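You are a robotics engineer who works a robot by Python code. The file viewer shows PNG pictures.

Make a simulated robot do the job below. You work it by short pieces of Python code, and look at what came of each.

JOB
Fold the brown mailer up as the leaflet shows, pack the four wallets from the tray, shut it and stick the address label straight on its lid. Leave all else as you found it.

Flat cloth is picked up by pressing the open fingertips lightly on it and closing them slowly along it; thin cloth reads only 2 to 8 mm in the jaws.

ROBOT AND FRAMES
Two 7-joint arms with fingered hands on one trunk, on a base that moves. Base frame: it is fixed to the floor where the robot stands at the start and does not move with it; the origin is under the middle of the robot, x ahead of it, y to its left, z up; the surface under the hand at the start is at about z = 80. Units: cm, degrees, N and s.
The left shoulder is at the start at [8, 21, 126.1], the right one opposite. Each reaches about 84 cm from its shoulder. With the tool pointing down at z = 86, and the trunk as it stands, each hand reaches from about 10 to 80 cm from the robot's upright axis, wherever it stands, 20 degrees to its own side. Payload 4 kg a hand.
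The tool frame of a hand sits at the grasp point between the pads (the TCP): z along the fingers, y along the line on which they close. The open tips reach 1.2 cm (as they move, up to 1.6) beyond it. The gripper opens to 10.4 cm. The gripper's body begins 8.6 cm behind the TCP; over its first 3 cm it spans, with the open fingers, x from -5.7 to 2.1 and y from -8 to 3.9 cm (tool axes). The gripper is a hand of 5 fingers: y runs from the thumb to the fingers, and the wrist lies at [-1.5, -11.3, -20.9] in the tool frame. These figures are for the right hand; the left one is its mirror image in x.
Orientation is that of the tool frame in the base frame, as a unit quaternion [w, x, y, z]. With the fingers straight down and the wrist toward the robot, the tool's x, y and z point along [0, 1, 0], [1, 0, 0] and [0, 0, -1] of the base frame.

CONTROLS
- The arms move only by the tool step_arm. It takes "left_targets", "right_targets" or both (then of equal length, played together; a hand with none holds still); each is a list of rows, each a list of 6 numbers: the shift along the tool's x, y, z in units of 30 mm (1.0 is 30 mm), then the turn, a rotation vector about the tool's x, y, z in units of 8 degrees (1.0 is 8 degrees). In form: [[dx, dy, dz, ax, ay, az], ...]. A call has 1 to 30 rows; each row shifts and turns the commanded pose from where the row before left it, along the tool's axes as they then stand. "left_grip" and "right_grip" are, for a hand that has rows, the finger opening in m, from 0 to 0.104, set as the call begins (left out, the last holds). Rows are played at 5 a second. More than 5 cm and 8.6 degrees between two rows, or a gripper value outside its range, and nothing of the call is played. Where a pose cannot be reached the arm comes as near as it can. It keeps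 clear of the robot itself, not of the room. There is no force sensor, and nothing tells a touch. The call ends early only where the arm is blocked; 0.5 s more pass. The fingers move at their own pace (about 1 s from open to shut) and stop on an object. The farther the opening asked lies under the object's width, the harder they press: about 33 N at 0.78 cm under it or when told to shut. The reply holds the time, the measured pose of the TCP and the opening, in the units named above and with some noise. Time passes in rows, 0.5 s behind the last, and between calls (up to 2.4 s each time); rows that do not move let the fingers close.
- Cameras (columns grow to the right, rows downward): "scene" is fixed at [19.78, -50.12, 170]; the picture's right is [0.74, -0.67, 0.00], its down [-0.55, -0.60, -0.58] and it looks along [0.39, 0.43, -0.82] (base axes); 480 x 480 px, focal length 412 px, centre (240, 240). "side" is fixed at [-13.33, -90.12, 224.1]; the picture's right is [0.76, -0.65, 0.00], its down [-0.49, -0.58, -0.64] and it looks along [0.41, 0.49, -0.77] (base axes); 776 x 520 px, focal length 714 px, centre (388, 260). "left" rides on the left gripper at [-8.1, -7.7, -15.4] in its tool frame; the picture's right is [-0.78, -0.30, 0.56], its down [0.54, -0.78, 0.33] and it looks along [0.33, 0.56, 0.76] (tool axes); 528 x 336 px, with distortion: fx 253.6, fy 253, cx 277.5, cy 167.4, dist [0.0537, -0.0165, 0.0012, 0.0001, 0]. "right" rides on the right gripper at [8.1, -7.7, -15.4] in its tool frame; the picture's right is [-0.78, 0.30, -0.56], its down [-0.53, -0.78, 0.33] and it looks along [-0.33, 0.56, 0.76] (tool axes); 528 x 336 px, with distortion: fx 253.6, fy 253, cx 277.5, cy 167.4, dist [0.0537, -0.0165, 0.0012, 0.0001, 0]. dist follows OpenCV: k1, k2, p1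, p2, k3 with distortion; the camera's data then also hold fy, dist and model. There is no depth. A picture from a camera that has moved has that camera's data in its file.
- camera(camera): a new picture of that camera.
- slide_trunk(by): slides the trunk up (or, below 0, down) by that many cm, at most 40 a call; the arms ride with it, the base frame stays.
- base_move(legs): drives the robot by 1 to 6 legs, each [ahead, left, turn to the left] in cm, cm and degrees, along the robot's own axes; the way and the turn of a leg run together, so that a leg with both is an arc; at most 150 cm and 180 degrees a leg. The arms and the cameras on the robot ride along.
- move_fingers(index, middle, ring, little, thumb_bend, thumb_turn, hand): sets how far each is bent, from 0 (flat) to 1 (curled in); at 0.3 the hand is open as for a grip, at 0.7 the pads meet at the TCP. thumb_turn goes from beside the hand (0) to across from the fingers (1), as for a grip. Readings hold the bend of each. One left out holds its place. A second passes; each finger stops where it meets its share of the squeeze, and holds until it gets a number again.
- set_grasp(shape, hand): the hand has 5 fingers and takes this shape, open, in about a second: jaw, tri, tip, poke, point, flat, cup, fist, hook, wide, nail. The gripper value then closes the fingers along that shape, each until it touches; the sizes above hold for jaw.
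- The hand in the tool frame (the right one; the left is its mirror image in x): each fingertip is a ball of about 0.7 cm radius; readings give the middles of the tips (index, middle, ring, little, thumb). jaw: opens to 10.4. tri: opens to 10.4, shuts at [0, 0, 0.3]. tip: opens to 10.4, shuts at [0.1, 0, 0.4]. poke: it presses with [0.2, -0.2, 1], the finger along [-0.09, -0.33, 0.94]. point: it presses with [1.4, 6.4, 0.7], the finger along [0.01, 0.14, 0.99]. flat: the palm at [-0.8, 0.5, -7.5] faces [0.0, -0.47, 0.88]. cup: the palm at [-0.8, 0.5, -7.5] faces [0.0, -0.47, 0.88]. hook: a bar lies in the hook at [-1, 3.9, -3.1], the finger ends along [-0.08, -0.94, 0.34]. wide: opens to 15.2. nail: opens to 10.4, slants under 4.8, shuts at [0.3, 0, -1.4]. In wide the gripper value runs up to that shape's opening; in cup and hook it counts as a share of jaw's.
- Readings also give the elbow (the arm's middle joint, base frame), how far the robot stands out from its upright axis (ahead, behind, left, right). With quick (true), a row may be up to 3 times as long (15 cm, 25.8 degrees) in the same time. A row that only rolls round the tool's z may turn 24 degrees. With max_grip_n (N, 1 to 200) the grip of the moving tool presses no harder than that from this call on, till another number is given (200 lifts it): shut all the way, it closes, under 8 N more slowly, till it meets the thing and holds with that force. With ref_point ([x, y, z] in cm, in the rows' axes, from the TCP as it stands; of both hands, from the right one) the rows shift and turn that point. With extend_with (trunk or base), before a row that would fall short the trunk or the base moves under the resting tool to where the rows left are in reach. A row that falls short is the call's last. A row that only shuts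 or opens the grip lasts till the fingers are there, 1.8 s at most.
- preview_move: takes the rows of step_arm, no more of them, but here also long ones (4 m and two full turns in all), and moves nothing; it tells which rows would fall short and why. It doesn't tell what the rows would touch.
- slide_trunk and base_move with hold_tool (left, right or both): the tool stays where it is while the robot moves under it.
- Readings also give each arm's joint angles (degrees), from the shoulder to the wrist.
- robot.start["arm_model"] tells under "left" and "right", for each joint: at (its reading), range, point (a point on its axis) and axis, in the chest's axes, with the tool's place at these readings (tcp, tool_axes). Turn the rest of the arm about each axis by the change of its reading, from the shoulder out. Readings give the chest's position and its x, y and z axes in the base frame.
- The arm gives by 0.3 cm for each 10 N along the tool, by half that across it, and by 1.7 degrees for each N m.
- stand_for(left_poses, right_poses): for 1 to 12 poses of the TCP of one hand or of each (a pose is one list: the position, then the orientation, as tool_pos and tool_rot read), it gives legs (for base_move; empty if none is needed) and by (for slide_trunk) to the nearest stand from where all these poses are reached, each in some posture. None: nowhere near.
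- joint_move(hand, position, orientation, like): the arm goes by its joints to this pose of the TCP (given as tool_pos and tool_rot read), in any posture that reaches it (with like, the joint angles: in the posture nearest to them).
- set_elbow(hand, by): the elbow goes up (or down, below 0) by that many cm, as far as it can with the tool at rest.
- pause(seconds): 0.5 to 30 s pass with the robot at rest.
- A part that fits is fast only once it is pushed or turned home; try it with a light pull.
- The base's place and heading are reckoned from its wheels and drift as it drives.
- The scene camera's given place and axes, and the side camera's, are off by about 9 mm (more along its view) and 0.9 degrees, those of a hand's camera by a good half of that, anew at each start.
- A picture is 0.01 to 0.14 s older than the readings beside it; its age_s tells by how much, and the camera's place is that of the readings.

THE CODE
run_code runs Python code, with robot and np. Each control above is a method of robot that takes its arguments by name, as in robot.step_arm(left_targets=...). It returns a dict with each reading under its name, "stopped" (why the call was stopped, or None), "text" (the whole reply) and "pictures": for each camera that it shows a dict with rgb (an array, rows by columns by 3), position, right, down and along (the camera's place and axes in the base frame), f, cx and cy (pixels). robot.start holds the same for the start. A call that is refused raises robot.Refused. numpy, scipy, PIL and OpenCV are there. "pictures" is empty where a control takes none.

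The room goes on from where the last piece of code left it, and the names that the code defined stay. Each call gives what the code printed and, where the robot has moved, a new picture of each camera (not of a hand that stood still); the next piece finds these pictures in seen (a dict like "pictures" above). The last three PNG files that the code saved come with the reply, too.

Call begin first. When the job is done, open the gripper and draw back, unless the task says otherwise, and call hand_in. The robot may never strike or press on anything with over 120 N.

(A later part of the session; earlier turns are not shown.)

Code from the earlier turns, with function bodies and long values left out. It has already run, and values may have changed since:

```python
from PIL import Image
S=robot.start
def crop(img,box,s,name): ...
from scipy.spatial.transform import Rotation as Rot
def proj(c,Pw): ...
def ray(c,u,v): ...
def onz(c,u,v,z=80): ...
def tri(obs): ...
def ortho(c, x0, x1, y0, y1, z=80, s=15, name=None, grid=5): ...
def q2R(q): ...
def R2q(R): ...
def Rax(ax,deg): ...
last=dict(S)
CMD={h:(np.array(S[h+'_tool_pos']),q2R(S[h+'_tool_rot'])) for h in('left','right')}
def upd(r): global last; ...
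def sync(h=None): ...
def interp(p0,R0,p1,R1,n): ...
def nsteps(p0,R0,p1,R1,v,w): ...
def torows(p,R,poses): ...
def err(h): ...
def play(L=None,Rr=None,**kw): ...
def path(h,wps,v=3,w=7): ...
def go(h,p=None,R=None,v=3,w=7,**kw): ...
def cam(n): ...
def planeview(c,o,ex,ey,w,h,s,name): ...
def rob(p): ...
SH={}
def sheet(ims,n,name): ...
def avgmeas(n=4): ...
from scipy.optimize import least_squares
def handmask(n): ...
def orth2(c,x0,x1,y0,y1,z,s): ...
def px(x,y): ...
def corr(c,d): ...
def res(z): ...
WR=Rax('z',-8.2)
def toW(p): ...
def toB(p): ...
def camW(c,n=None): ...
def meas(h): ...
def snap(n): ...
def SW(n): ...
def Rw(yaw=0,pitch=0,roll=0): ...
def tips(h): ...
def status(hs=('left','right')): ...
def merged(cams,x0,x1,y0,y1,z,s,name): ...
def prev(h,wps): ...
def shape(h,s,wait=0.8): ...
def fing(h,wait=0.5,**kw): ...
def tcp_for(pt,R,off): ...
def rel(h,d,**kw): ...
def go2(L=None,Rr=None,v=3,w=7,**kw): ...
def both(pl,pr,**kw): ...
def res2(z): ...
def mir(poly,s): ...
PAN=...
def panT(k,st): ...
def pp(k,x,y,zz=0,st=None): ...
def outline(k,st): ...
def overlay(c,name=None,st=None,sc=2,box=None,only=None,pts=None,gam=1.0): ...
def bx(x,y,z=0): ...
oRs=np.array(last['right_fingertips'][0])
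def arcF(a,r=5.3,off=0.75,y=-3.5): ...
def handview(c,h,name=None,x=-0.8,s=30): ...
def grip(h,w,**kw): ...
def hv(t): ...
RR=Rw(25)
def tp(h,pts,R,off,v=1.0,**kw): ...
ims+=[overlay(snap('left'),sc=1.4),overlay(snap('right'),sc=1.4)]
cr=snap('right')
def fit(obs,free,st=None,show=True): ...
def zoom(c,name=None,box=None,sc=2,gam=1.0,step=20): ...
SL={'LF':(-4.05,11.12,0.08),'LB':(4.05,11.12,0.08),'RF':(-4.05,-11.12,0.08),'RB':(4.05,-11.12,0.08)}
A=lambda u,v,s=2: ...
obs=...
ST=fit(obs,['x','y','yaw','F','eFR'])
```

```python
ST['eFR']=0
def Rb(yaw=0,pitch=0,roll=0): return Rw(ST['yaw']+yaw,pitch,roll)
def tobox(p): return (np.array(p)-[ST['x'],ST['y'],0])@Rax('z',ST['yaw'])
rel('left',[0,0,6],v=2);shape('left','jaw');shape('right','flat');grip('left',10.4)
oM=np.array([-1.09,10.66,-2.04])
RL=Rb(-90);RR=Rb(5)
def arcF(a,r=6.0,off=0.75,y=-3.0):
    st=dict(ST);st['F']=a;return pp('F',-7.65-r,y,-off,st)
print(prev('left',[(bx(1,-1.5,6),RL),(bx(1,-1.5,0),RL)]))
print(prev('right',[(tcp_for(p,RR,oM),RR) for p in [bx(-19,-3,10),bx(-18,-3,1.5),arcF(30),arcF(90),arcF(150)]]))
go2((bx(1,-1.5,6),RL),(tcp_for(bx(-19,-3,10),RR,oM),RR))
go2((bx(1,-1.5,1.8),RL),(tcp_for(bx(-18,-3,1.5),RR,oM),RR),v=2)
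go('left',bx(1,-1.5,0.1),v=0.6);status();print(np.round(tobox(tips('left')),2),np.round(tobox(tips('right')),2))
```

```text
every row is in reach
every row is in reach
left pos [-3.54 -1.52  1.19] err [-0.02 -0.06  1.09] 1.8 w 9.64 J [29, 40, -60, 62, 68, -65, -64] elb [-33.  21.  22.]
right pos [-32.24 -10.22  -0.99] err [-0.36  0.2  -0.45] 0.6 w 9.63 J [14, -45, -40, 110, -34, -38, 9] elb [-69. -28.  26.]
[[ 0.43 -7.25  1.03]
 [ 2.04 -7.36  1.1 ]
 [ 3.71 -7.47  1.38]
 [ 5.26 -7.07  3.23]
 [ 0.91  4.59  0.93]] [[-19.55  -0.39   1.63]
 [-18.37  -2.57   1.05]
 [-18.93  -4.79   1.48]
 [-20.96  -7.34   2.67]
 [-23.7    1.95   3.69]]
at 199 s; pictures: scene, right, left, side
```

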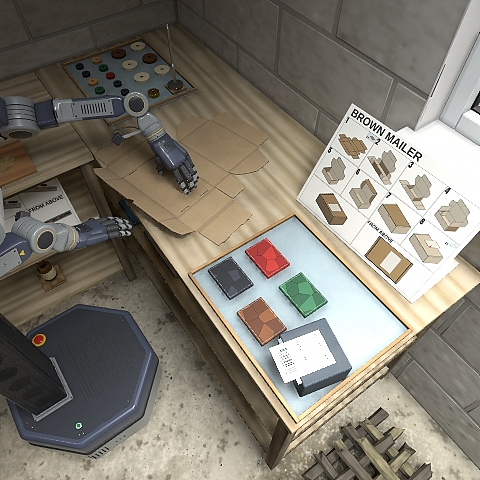

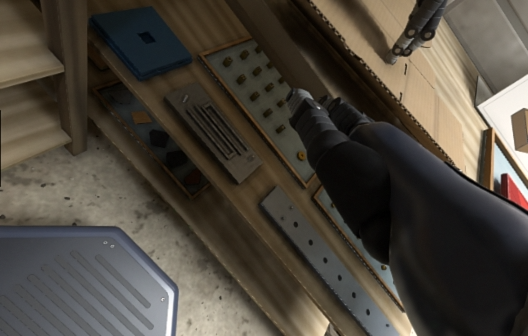

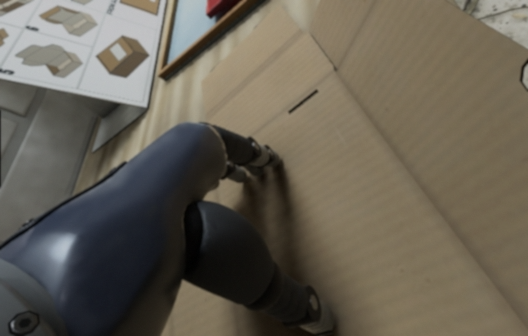

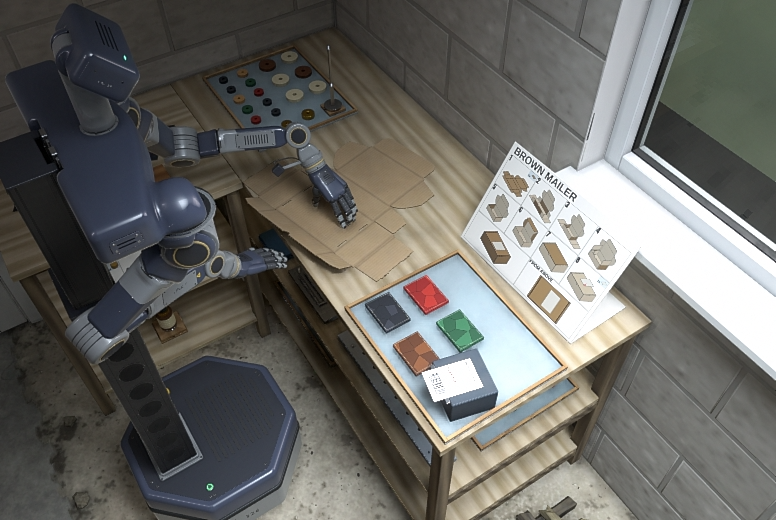

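```python
CMD['right']=(CMD['right'][0]+[-0.25,0.1,-0.35],CMD['right'][1])
tp('right',[bx(-14,-3,1.6)]+[arcF(a) for a in range(35,101,5)],RR,oM,v=0.7)
status();print(np.round(tobox(tips('left')),2),np.round(tobox(tips('right')),2),np.round(tobox(arcF(100)),2))
ST['F']=100
sheet([overlay(snap('left'),sc=1.4),overlay(snap('right'),sc=1.4)],2,'a.png')
```

```text
left pos [-3.38 -1.62  1.03] err [ 0.13 -0.16  0.93] 2.3 w 10.05 J [29, 39, -60, 62, 68, -65, -65] elb [-33.  21.  22.]
right pos [-21.71  -7.95   4.08] err [-0.12 -0.27 -0.01] 0.4 w 9.63 J [34, -21, -66, 108, -25, -62, 9] elb [-58. -27.  19.]
[[ 0.56 -7.39  0.92]
 [ 2.17 -7.68  0.93]
 [ 3.83 -7.6   1.28]
 [ 5.39 -7.18  3.13]
 [ 1.15  4.61  0.82]] [[ -8.76  -0.94   6.62]
 [ -7.3   -3.05   6.26]
 [ -8.22  -5.41   6.45]
 [-10.18  -7.88   7.67]
 [-12.89   1.42   8.71]] [-7.35 -3.    6.13]
at 204 s; pictures: scene, right, left, side, a.png
```

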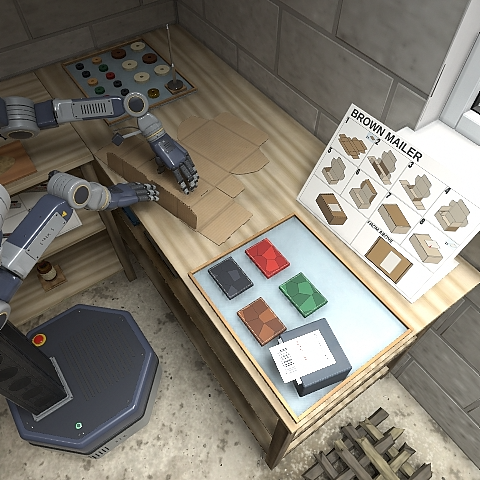

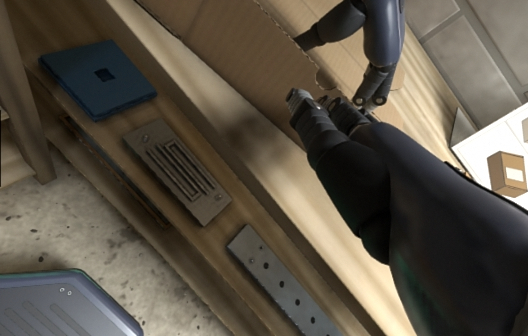

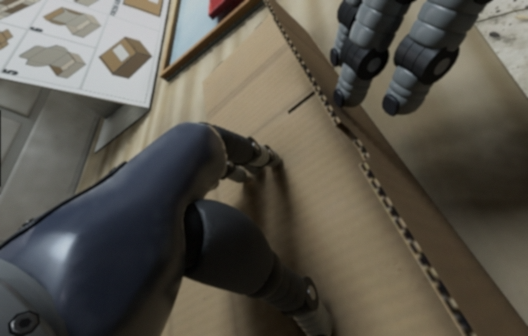

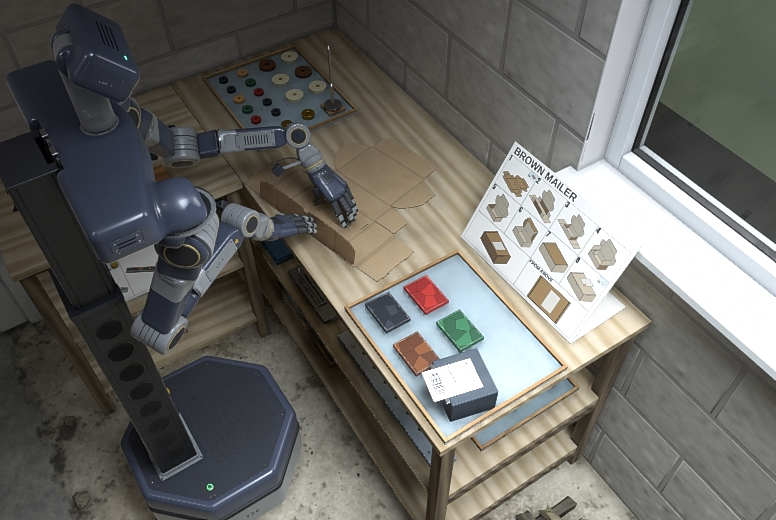

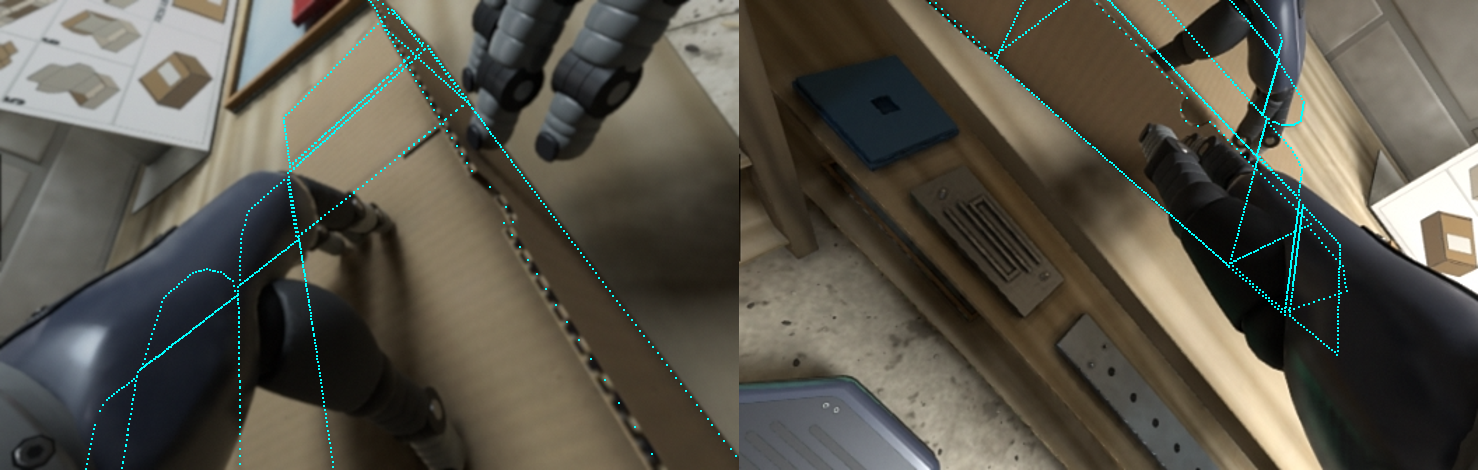

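```python
tp('right',[arcF(a) for a in range(105,136,5)],RR,oM,v=0.7)
status();ST['F']=135
ims=[overlay(snap('left'),sc=1.4,only=['bot','F','eFR'])]
tp('right',[arcF(a) for a in range(125,69,-10)]+[bx(-14,-3,7)],RR,oM,v=1.2)
ST['F']=90;c1=snap('left');robot.pause(seconds=10);c2=snap('left')
ims+=[overlay(c1,sc=1.4,only=['bot','F','eFR']),overlay(c2,sc=1.4,only=['bot','F','eFR'])]
sheet(ims,2,'a.png')
```

```text
left pos [-3.36 -1.66  1.18] err [ 0.16 -0.19  1.08] 2.1 w 9.89 J [29, 39, -60, 62, 68, -65, -64] elb [-33.  21.  22.]
right pos [-18.24  -6.87   2.96] err [ 0.06 -0.08  0.14] 0.5 w 9.63 J [46, -12, -81, 102, -21, -63, 15] elb [-53. -28.  17.]
at 219 s; pictures: scene, right, side, a.png
```

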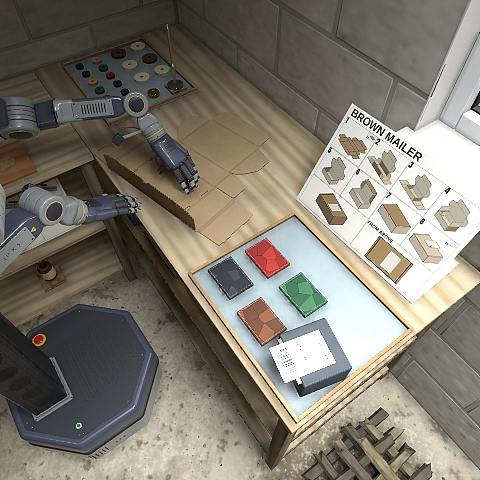

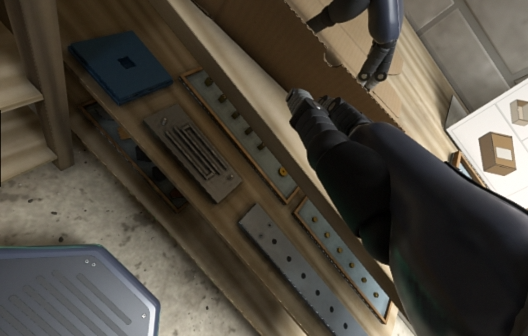

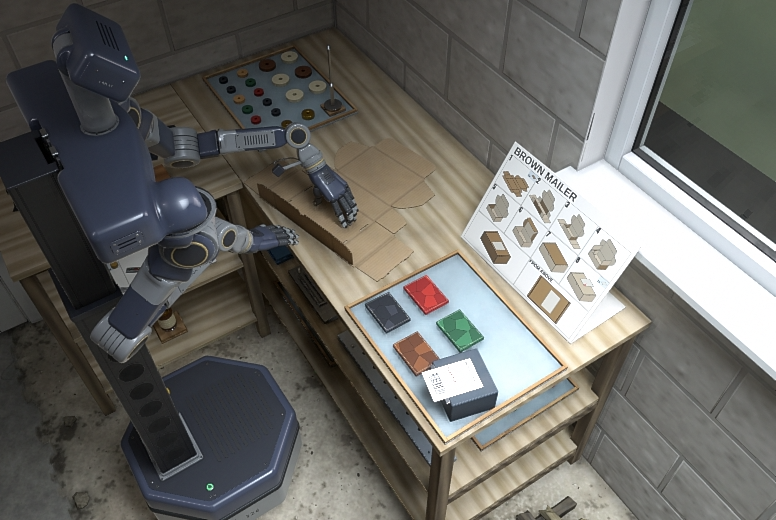

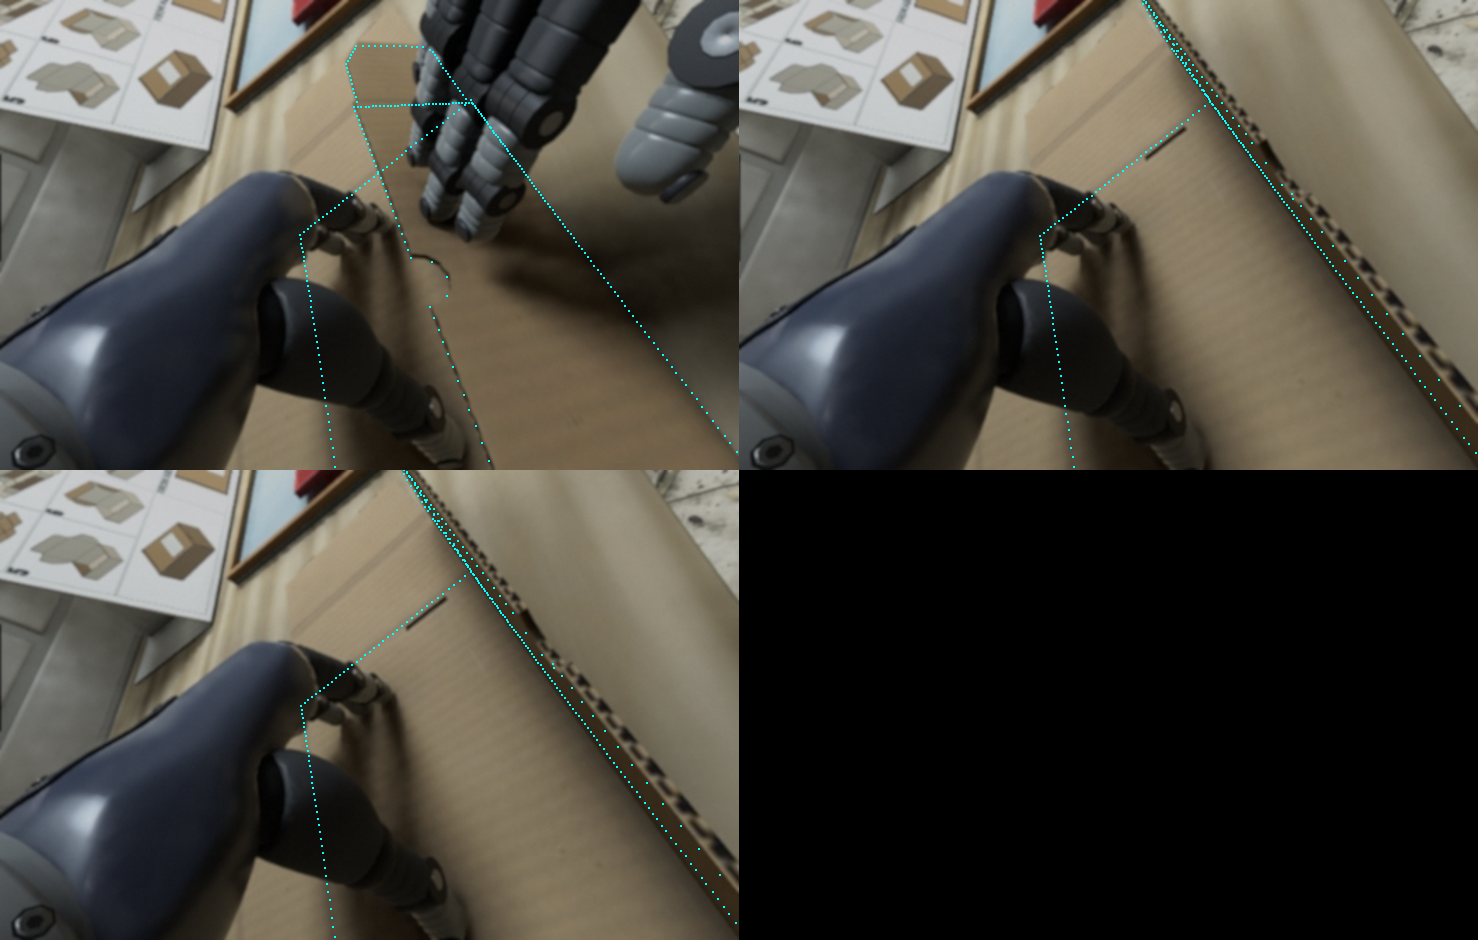

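```python
from scipy.optimize import brentq
from matplotlib.path import Path as MPath
```

```text
Traceback (most recent call last):
  File "code34", line 3, in <module>
    from matplotlib.path import Path as MPath
ModuleNotFoundError: No module named 'matplotlib'
at 219 s; pictures: none, as the robot has not moved
```

```python
from scipy.optimize import brentq
MCP=np.array([[0.8,2.9,-7.8],[-1.1,3.1,-7.7],[-2.9,2.8,-7.9],[-4.6,2.0,-8.5]]);FL=[(4.2,2.65,1.8),(4.85,2.8,1.8),(4.45,2.7,1.8),(3.45,2.2,1.8)]
def chain(b,t,Ls,out,k=0.75):
    d=t-b;n=np.linalg.norm(d);e1=d/n;e2=out-e1*(out@e1);e2/=np.linalg.norm(e2)
    def pts(q):
        a=np.array([0,-q,-q*(1+k)]);return np.vstack([[0,0],np.cumsum(np.stack([np.cos(a),np.sin(a)],1)*np.array(Ls)[:,None],0)])
    f=lambda q:np.linalg.norm(pts(q)[-1])-n
    q=0 if f(0)<=0 else (1.95 if f(1.95)>0 else brentq(f,0,1.95))
    p=pts(q);a=-np.arctan2(p[-1,1],p[-1,0]);p=p@np.array([[np.cos(a),np.sin(a)],[-np.sin(a),np.cos(a)]])*(n/np.linalg.norm(p[-1]))
    return b+p[:,:1]*e1+p[:,1:]*e2
def handsph(ft,h):
    ft=np.array(ft,float).copy()
    if h=='left':ft[:,0]*=-1
    S_=[];N=[]
    def seg(a,b,r0,r1,nm):
        n=max(2,int(np.linalg.norm(b-a)/0.5)+1)
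        for s in np.linspace(0,1,n):S_.append([*(a+(b-a)*s),r0+(r1-r0)*s]);N.append(nm)
    for i,nm in enumerate(['ind','mid','ring','lit']):
        d=ft[i]-MCP[i];c=chain(MCP[i],ft[i],FL[i],np.array([0,d[2],-d[1]]))
        seg(c[0],c[1],1.0,0.85,nm+'1');seg(c[1],c[2],0.85,0.75,nm+'2');seg(c[2],c[3],0.75,0.65,nm+'3')
    B=np.array([0.8,-2.4,-10.]);d=ft[4]-B
    out=np.array([1.,-0.3,0.2]) if ft[4][0]>3.5 else np.array([0,-d[2],d[1]])
    c=chain(B,ft[4],(4.8,3.4,2.2),out,1.1);seg(c[0],c[1],1.5,1.15,'th1');seg(c[1],c[2],1.05,0.9,'th2');seg(c[2],c[3],0.85,0.72,'th3')
    for s in np.linspace(0,1,6):
        r=1.25+1.35*s
        for x in np.linspace(-5.6+r,2.0-r,5):S_.append([x,2.0-7*s,-8.2-3.3*s,r]);N.append('palm')
    seg(np.array([-1.5,-6,-13.3]),np.array([-1.5,-11.3,-20.9]),3.4,4.5,'wrist')
    S_.append([8.4,-8.2,-16.1,2.4]);N.append('cam');seg(np.array([8.4,-8.5,-16.5]),np.array([0,-8.5,-17.]),0.7,0.7,'strut')
    S_=np.array(S_)
    if h=='left':S_[:,0]*=-1
    return S_,np.array(N)
def polyd(q,poly):
    poly=np.array(poly,float);a=poly;b=np.roll(poly,-1,0);d=b-a
    w=q[:,None,:2]-a[None];t=np.clip((w*d).sum(2)/(d*d).sum(1),0,1)
    de=np.linalg.norm(w-t[...,None]*d,axis=2).min(1)
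    cond=((a[:,1][None]>q[:,1:2])!=(b[:,1][None]>q[:,1:2]))&(q[:,0:1]<a[:,0]+(q[:,1:2]-a[:,1])*d[:,0]/np.where(d[:,1]==0,1e-9,d[:,1]))
    de[cond.sum(1)%2==1]=0
    return np.hypot(de,q[:,2])
def wsph(hs,p,R): return hs[0][:,:3]@R.T+p,hs[0][:,3]
def clear(hs,p,R,st=None,lim=0.6,other=None):
    st=st or ST;c,r=wsph(hs,p,R);out=[]
    for k in PAN:
        Rk,t=panT(k,st);d=polyd((c-t)@Rk,PAN[k][3])-r-0.09;i=d.argmin()
        if d[i]<lim: out.append('%s:%s %.1f'%(k,hs[1][i],d[i]))
    d=np.where(c[:,0]>-18.3-r,c[:,2]-r,9);i=d.argmin()
    if d[i]<lim: out.append('table:%s %.1f'%(hs[1][i],d[i]))
    # leaflet, trays, spindle
    lf=np.where(c[:,1]<-27+r,((22.3+(-27-np.minimum(c[:,1],-27))*0.05+0.57*c[:,2]-c[:,0])*0.87-r),9);i=lf.argmin()
    if lf[i]<2: out.append('LEAFLET:%s %.1f'%(hs[1][i],lf[i]))
    d=np.where(((c[:,1]<-31+r)&(c[:,0]>-16.3-r))|((c[:,1]>33.3-r)&(c[:,0]>-9-r)),c[:,2]-r-2.2,9);i=d.argmin()
    if d[i]<1: out.append('TRAY:%s %.1f'%(hs[1][i],d[i]))
    d=np.hypot(c[:,0]-21,c[:,1]-41)-r;i=d.argmin()
    if d[i]<4: out.append('SPINDLE:%s %.1f'%(hs[1][i],d[i]))
    if other is not None:
        c2,r2=wsph(*other);D=np.linalg.norm(c[:,None]-c2[None],axis=2)-r[:,None]-r2[None];i,j=np.unravel_index(D.argmin(),D.shape)
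        if D[i,j]<2: out.append('OTHER:%s-%s %.1f'%(hs[1][i],other[0][1][j],D[i,j]))
    return out
def mirft(ft): return (np.array(ft)*[-1,1,1]).tolist()
FT={'straight':[[1.2,9.67,-2.5],[-0.85,-0.72,-5.79],[-2.5,-0.96,-6.31],[-3.72,-0.96,-6.62],[1.75,3.05,-2.63]],'point':SH['point'],'flat':SH['flat'],'jaw':SH['jaw'],
 'three':[[0.57,5.8,0.3],[-1.1,5.9,0.44],[-2.75,5.95,0],[-4.3,5.7,-1.9],[4.25,5.63,-4.74]]}
def jawft(w):
    y=w/2+0.7;return [[0.58,y,0.4],[-1.12,y,0.42],[-2.75,y+0.05,0.03],[-4.25,max(y,1.1),-1.2-0.07*w],[0,-y,0.3]]
def HS(n,h): 
    ft=FT[n] if isinstance(n,str) else n
    return handsph(ft if h=='right' else mirft(ft),h)
def OF(n,h,i=0):
    ft=FT[n] if isinstance(n,str) else n
    return np.array(ft[i])*([1,1,1] if h=='right' else [-1,1,1])
def cur(h): return (handsph(last[h+'_fingertips'],h),*meas(h))
ST['F']=87.5
print(clear(*cur('left')),clear(*cur('right')))
def S2(**kw):
    s=dict(ST);s.update(kw);return s
RH=Rb(5);hold=(HS('three','right'),tcp_for(bx(-1.5,9.6,0.8),RH,OF('three','right')),RH)
for yaw,pit in[(-105,0),(-100,10)]:
  RL=Rb(yaw,pit)
  for a in (30,45,60,90,110,137):
    st=S2(B=a);tip=pp('B',7.65+6.3,9,-0.9,st)
    print(yaw,pit,a,np.round(tobox(tip),1),clear(HS('straight','left'),tcp_for(tip,RL,OF('straight','left')),RL,st,0.3,other=hold),'|',clear(*hold,st,0.3))
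```

```text
['bot:th3 0.2', 'table:th3 0.4'] []
-105 0 30 [13.6  9.   2.5] ['B:ind2 -0.8', 'lid:ind2 -0.8', 'eBL:ind2 0.2', 'dL:ring1 -1.0'] | ['bot:mid3 -0.2', 'table:mid3 0.0']
-105 0 45 [12.7  9.   3.9] ['B:ind2 -0.5', 'lid:ind2 -0.8', 'dL:palm -1.5'] | ['bot:mid3 -0.2', 'table:mid3 0.0']
-105 0 60 [11.6  9.   5.1] ['B:ind2 -0.2', 'lid:ind2 -0.4', 'dL:palm -1.2'] | ['bot:mid3 -0.2', 'table:mid3 0.0']
-105 0 90 [8.6 9.  6.4] ['B:ind3 0.2'] | ['bot:mid3 -0.2', 'table:mid3 0.0']
-105 0 110 [6.3 9.  6.3] ['B:ind3 0.2'] | ['bot:mid3 -0.2', 'table:mid3 0.0']
-105 0 137 [3.7 9.  5. ] ['B:ind3 0.2'] | ['bot:mid3 -0.2', 'T:wrist -1.4', 'table:mid3 0.0']
-100 10 30 [13.6  9.   2.5] ['B:ind2 -0.8', 'lid:ind2 -0.7', 'eBL:ind2 -0.3', 'dL:palm -1.3'] | ['bot:mid3 -0.2', 'table:mid3 0.0']
-100 10 45 [12.7  9.   3.9] ['B:ind2 -0.5', 'lid:ind2 -0.6', 'eBL:ind2 -0.1', 'dL:ind2 -0.9'] | ['bot:mid3 -0.2', 'table:mid3 0.0']
-100 10 60 [11.6  9.   5.1] ['B:ind2 -0.2', 'lid:ind2 -0.2', 'eBL:ind2 0.2', 'dL:ind1 -0.6'] | ['bot:mid3 -0.2', 'table:mid3 0.0']
-100 10 90 [8.6 9.  6.4] ['B:ind3 0.2'] | ['bot:mid3 -0.2', 'table:mid3 0.0']
-100 10 110 [6.3 9.  6.3] ['B:ind3 0.2', 'eBL:th3 0.3'] | ['bot:mid3 -0.2', 'table:mid3 0.0']
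-100 10 137 [3.7 9.  5. ] ['B:ind3 0.2', 'eBL:th3 -0.3'] | ['bot:mid3 -0.2', 'T:wrist -1.4', 'table:mid3 0.0']
at 219 s; pictures: none, as the robot has not moved
```

```python
def straight(h):
    shape(h,'point',0.5);fing(h,index=0.0,wait=0.8)
rel('left',[0,0,10],v=2)
RLb=Rb(-105,0);oS=OF('straight','left')
go('left',tcp_for(bx(14,21,11),RLb,oS),RLb);straight('left');print(last['left_fingertips'])
go('right',bx(-20,-2,12),Rb(0));shape('right','jaw');grip('right',3.5)
RP=Rb(0,-8)
print(prev('right',[(bx(-7.8,5,11),RP),(bx(-7.8,5,5),RP),(bx(-11,5,3.8),Rb(0,28))]))
go('right',bx(-7.85,5,11),RP);go('right',bx(-7.85,5,5.2),RP,v=1.5);status();print(np.round(tobox(tips('right')),2))
sheet([overlay(snap('left'),sc=1.4),overlay(snap('right'),sc=1.4)],2,'a.png')
```

```text
[[-1.14, 9.64, -2.47], [0.97, -0.72, -5.68], [2.48, -1.02, -6.27], [3.64, -1.02, -6.78], [-1.77, 3.04, -2.58]]
every row is in reach
left pos [ 2.49 25.67  8.62] err [-1.96 -7.63  0.12] 3.4 w 5.05 J [28, 72, -48, 5, 81, -91, -116] elb [-24.  25.  36.]
right pos [-13.76   2.45   5.12] err [-0.02 -0.08 -0.08] 0.2 w 3.52 J [90, -42, -110, 80, -43, -66, 9] elb [-50. -12.  23.]
[[ -5.45   5.49   4.38]
 [ -5.41   3.84   4.4 ]
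 [ -5.38   2.2    4.83]
 [ -5.03   0.75   5.94]
 [-10.53   4.88   5.17]]
at 237 s; pictures: scene, right, left, side, a.png
```

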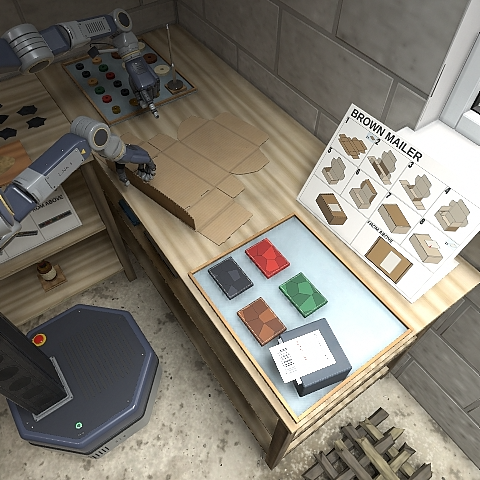

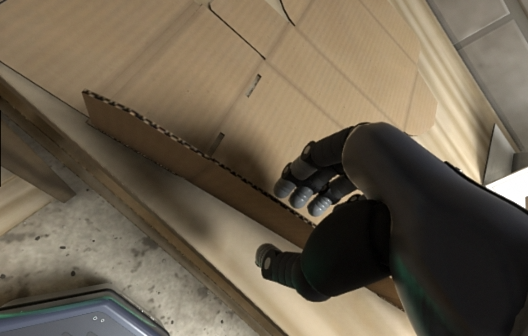

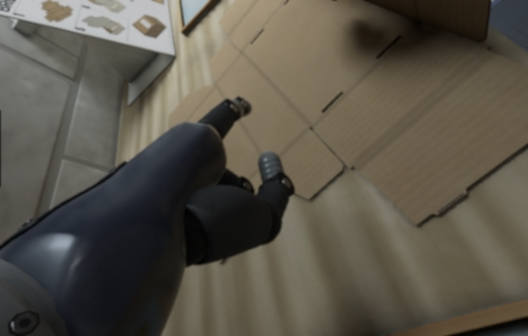

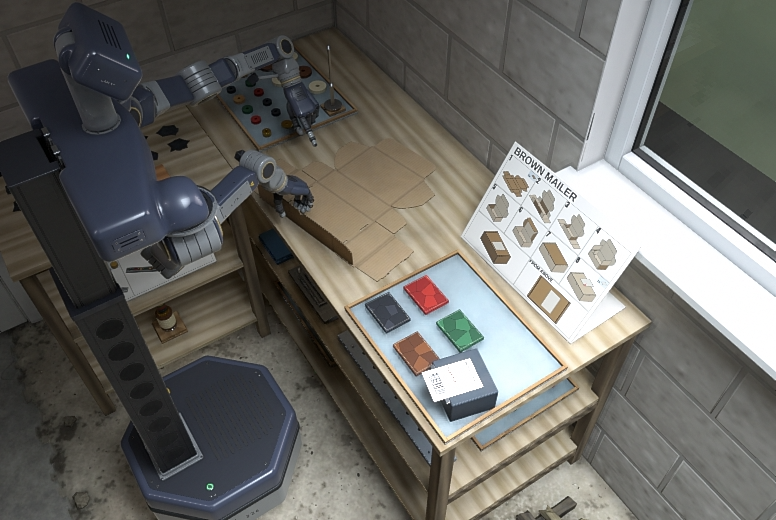

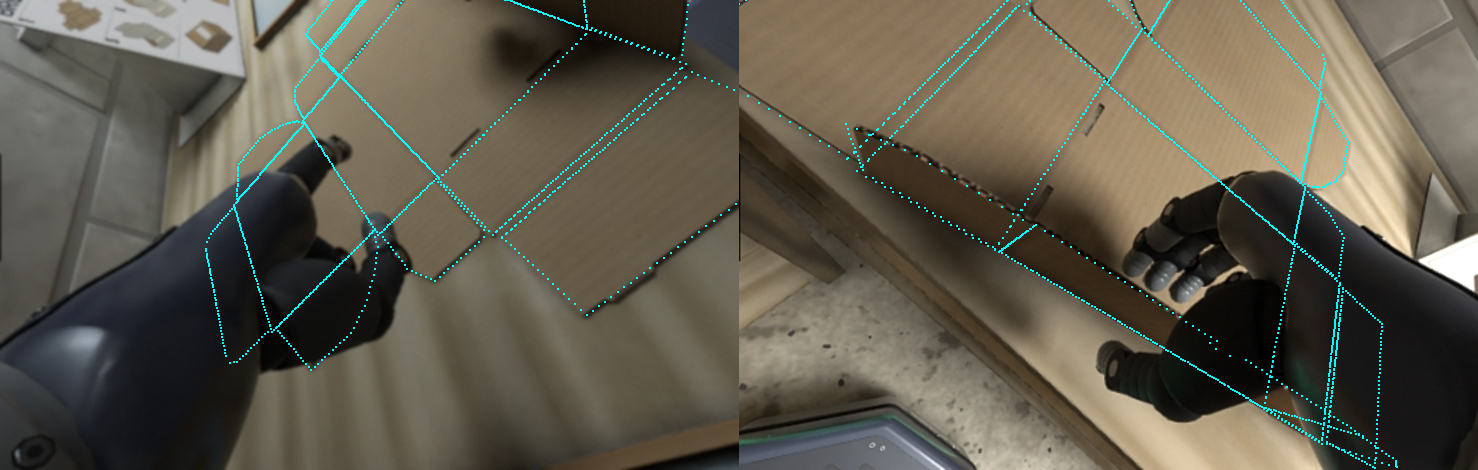

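```python
print(last['text'][:300])
STD={'t','robot x, y, heading','stands out','chest position','chest axes','trunk travel left (down, up)'}
def extra(r):
    return [l for l in r['text'].split('\n') if l.split(':')[0] not in STD and not l.startswith(('left_','right_'))]
def play(L=None,Rr=None,**kw):
    n=max(len(L or []),len(Rr or []))
    tr={}
    if L: tr['left']=list(L)+[L[-1]]*(n-len(L))
    if Rr: tr['right']=list(Rr)+[Rr[-1]]*(n-len(Rr))
    for i in range(0,n,30):
        a=dict(kw)
        for h,ps in tr.items(): a[h+'_targets']=torows(*CMD[h],ps[i:i+30])
        r=upd(robot.step_arm(**a))
        for h,ps in tr.items(): CMD[h]=ps[i:i+30][-1]
        ex=[e for e in extra(r) if e.strip()]
        if ex: print('NOTE',ex)
        if r['stopped'] or any('short' in e for e in ex) or any(np.linalg.norm(err(h)[0])>3 for h in tr):
            print('STOPPED',r['stopped']);status(tr.keys())
            for h in tr: sync(h)
            raise RuntimeError('move ended early')
    return True
AM=S['arm_model']
def fk(h,q):
    m=AM[h];R=np.eye(3);t=np.zeros(3);pts=[];axs=[]
    for i in range(7):
        a=np.array(m['axis'][i]);a=a/np.linalg.norm(a);p=np.array(m['point'][i])
        pts.append(R@p+t);axs.append(R@a)
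        Q=Rot.from_rotvec(a*np.radians(q[i]-m['at'][i])).as_matrix();t=t+R@(p-Q@p);R=R@Q
    return R@np.array(m['tcp'])+t,R@np.array(m['tool_axes']).T,np.array(pts),np.array(axs)
def chest(dx=0,dy=0,dyaw=0,dz=0):
    Rc=WR.T@np.array(last['chest axes']).T;pc=toW(last['chest position'])
    return pc+Rc@[dx,dy,0]+[0,0,dz],Rax('z',dyaw)@Rc
for h in('left','right'):
    p,R,pts,_=fk(h,last[h+'_joint angles']);pc,Rc=chest();print(np.round(pc+Rc@p-meas(h)[0],2),np.round(pc+Rc@pts[[1,3,5]].T.T[0],1),np.linalg.norm(pts[3]-pts[1]),np.linalg.norm(pts[5]-pts[3]))
print(chest())
r=upd(robot.step_arm(left_targets=[[0]*6]));sync('left');print(extra(r));go('left',CMD['left'][0]+[-3,-2,2]);status()
```

```text
taken
[-0.24 -0.09  0.12] [-48.1  10.7  46.1] 30.059064359543648 30.061034837865023
[-0.14 -0.11  0.07] [-47.1 -31.2  46.1] 30.070703378102795 30.072981385337933
(array([-55.30442281, -10.31345322,  46.12      ]), array([[ 0.99972166, -0.0238329 ,  0.00257169],
       [ 0.0238329 ,  0.99972166,  0.00178505],
       [-0.0026    , -0.0017    ,  1.        ]]))
["left joints allow a turn about the tool's z of: [0.0, -220.0]"]
NOTE ["left joints allow a turn about the tool's z of: [30.0, -250.0]"]
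left pos [-0.63 23.66 10.79] err [-0.04  0.16  0.08] 0.1 w 5.05 J [40, 63, -52, 37, 81, -94, -99] elb [-30.  29.  31.]
right pos [-13.71   2.45   5.15] err [ 0.03 -0.09 -0.05] 0.2 w 3.52 J [90, -42, -110, 80, -43, -66, 9] elb [-50. -12.  23.]
at 239 s; pictures: scene, left, side
```

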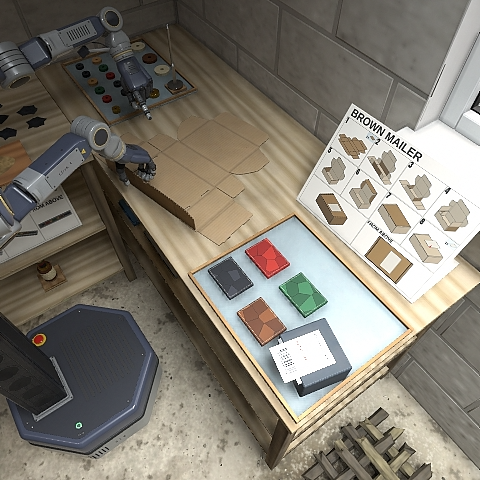

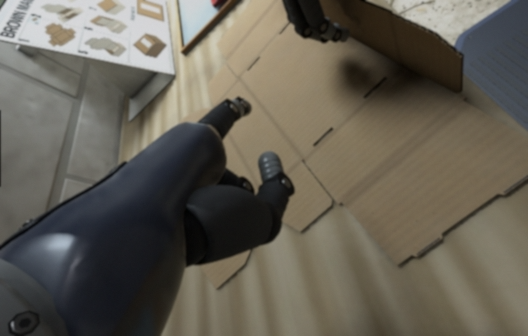

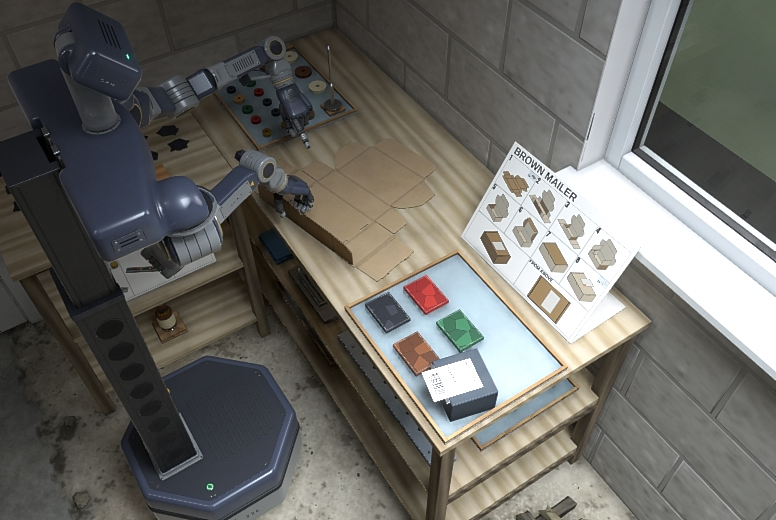

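```python
def extra(r):
    return [l for l in r['text'].split('\n') if l.split(':')[0] not in STD and not l.startswith(('left_','right_')) and 'joints allow' not in l and l!='taken']
def carry(h,new,n=None,lift=0.0,v=0.8):
    # move the pinched box from ST's pose to new (x,y,yaw)
    p,R=CMD[h];pb=tobox(p);Rrel=Rax('z',-ST['yaw'])@R;a=np.array([ST['x'],ST['y'],ST['yaw']]);b=np.array(new,float)
    n=n or int(max(np.linalg.norm((b-a)[:2])/v,abs(b[2]-a[2])/2.5))+1;ps=[(p+[0,0,lift],R)]
    for s in np.linspace(0,1,n+1)[1:]:
        x,y,w=a+(b-a)*s;ps.append((Rax('z',w)@pb+[x,y,lift],Rax('z',w)@Rrel))
    ps.append((ps[-1][0]-[0,0,lift],ps[-1][1]))
    play(**({'L':ps} if h=='left' else {'Rr':ps}));ST['x'],ST['y'],ST['yaw']=map(float,b)
rel('left',[-3,3,5])
grip('right',0.0);robot.pause(seconds=0.5);status(['right']);print(np.round(tobox(tips('right')),2))
carry('right',[-4,-3,35],lift=0.3);status()
cl=snap('left');cr=snap('right');cs=snap('scene')
sheet([overlay(cl,sc=1.4),overlay(cr,sc=1.4)],2,'a.png')
```

```text
right pos [-13.72   2.5    5.16] err [ 0.03 -0.04 -0.04] 0.5 w 0.01 J [90, -42, -110, 80, -43, -66, 9] elb [-49. -12.  23.]
[[-7.42  5.56  4.74]
 [-7.51  3.91  4.72]
 [-7.56  2.12  5.08]
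 [-7.5   0.68  6.33]
 [-8.73  4.98  5.1 ]]
left pos [-3.42 26.59 15.68] err [ 0.17  0.09 -0.03] 0.2 w 5.05 J [48, 64, -51, 46, 82, -102, -95] elb [-32.  32.  32.]
right pos [-13.39  -2.97   5.31] err [-0.1   0.44  0.11] 0.8 w 0.01 J [94, -34, -109, 90, -21, -73, -23] elb [-48. -15.  21.]
at 245 s; pictures: scene, right, left, side, a.png
```

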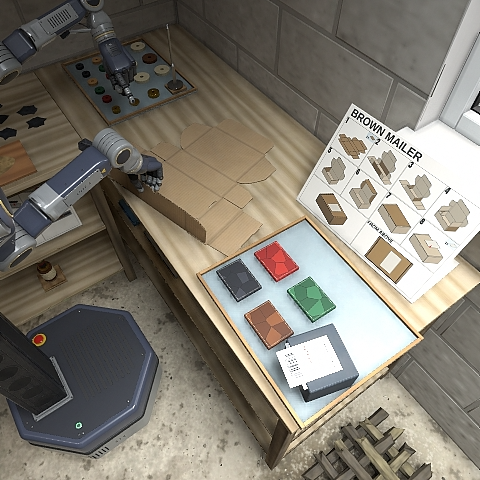

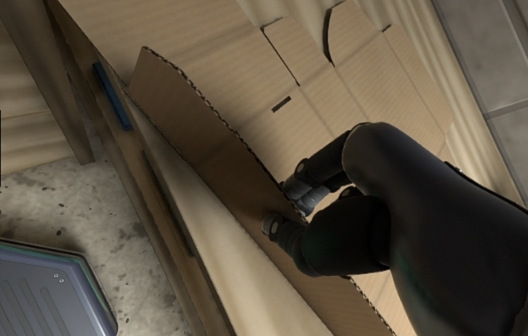

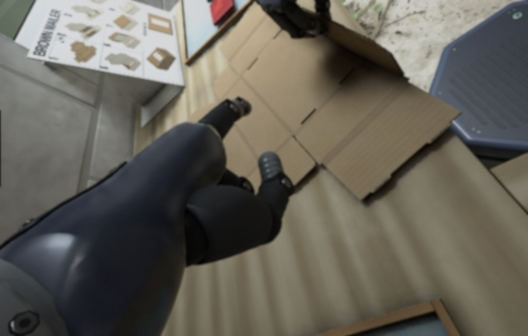

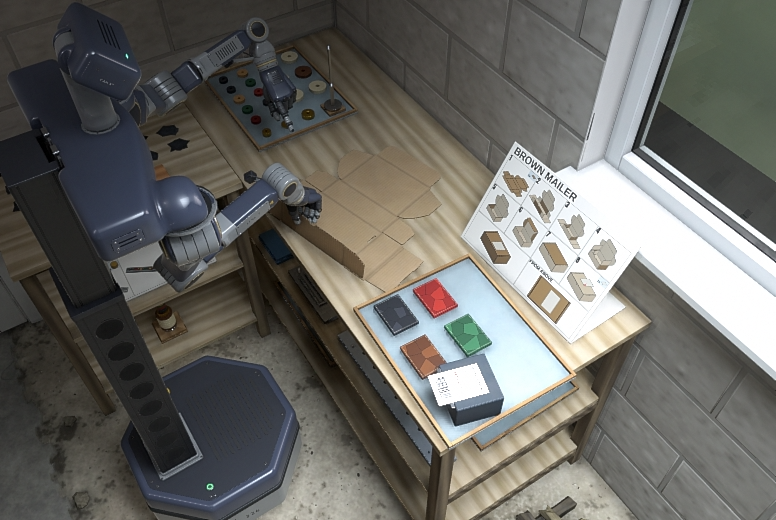

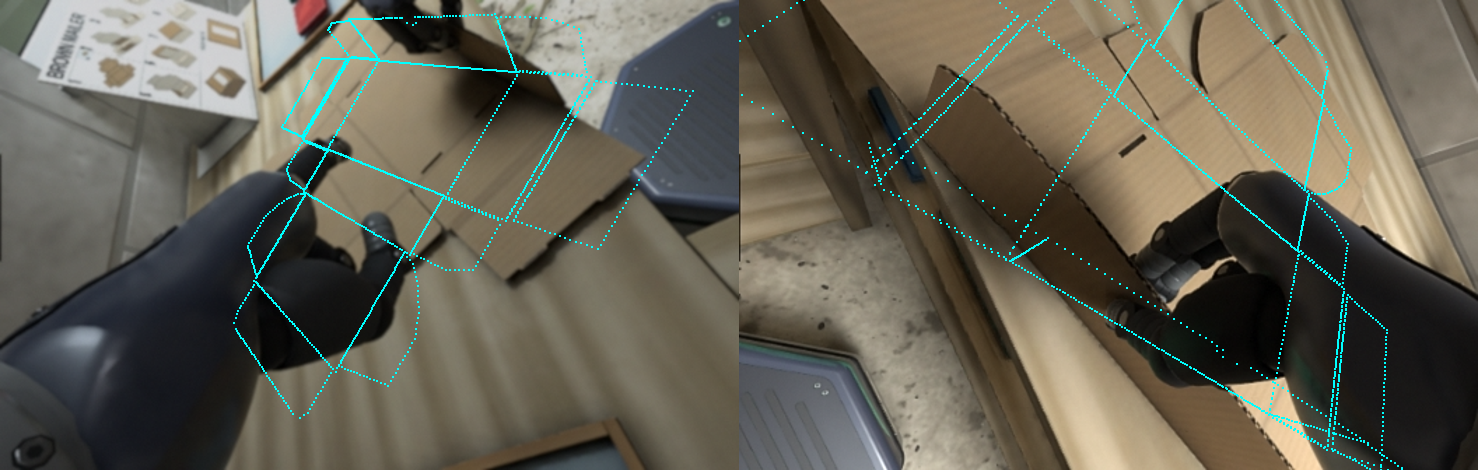

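```python
go('right',CMD['right'][0]+[-0.5,5,0],Rw(15,-8),v=0.7,w=3);status(['right'])
grip('right',3.0);robot.pause(seconds=0.5)
cl=snap('left');cr=snap('right');cs=snap('scene')
ortho(cs,-25,40,-80,35,0.17,11,'a.png')
zoom(cl,'b.png')
```

```text
right pos [-13.61   1.16   5.21] err [ 0.18 -0.43  0.01] 0.6 w 0.01 J [89, -41, -109, 82, -42, -66, 7] elb [-50. -12.  23.]
at 250 s; pictures: scene, right, side, a.png, b.png
```

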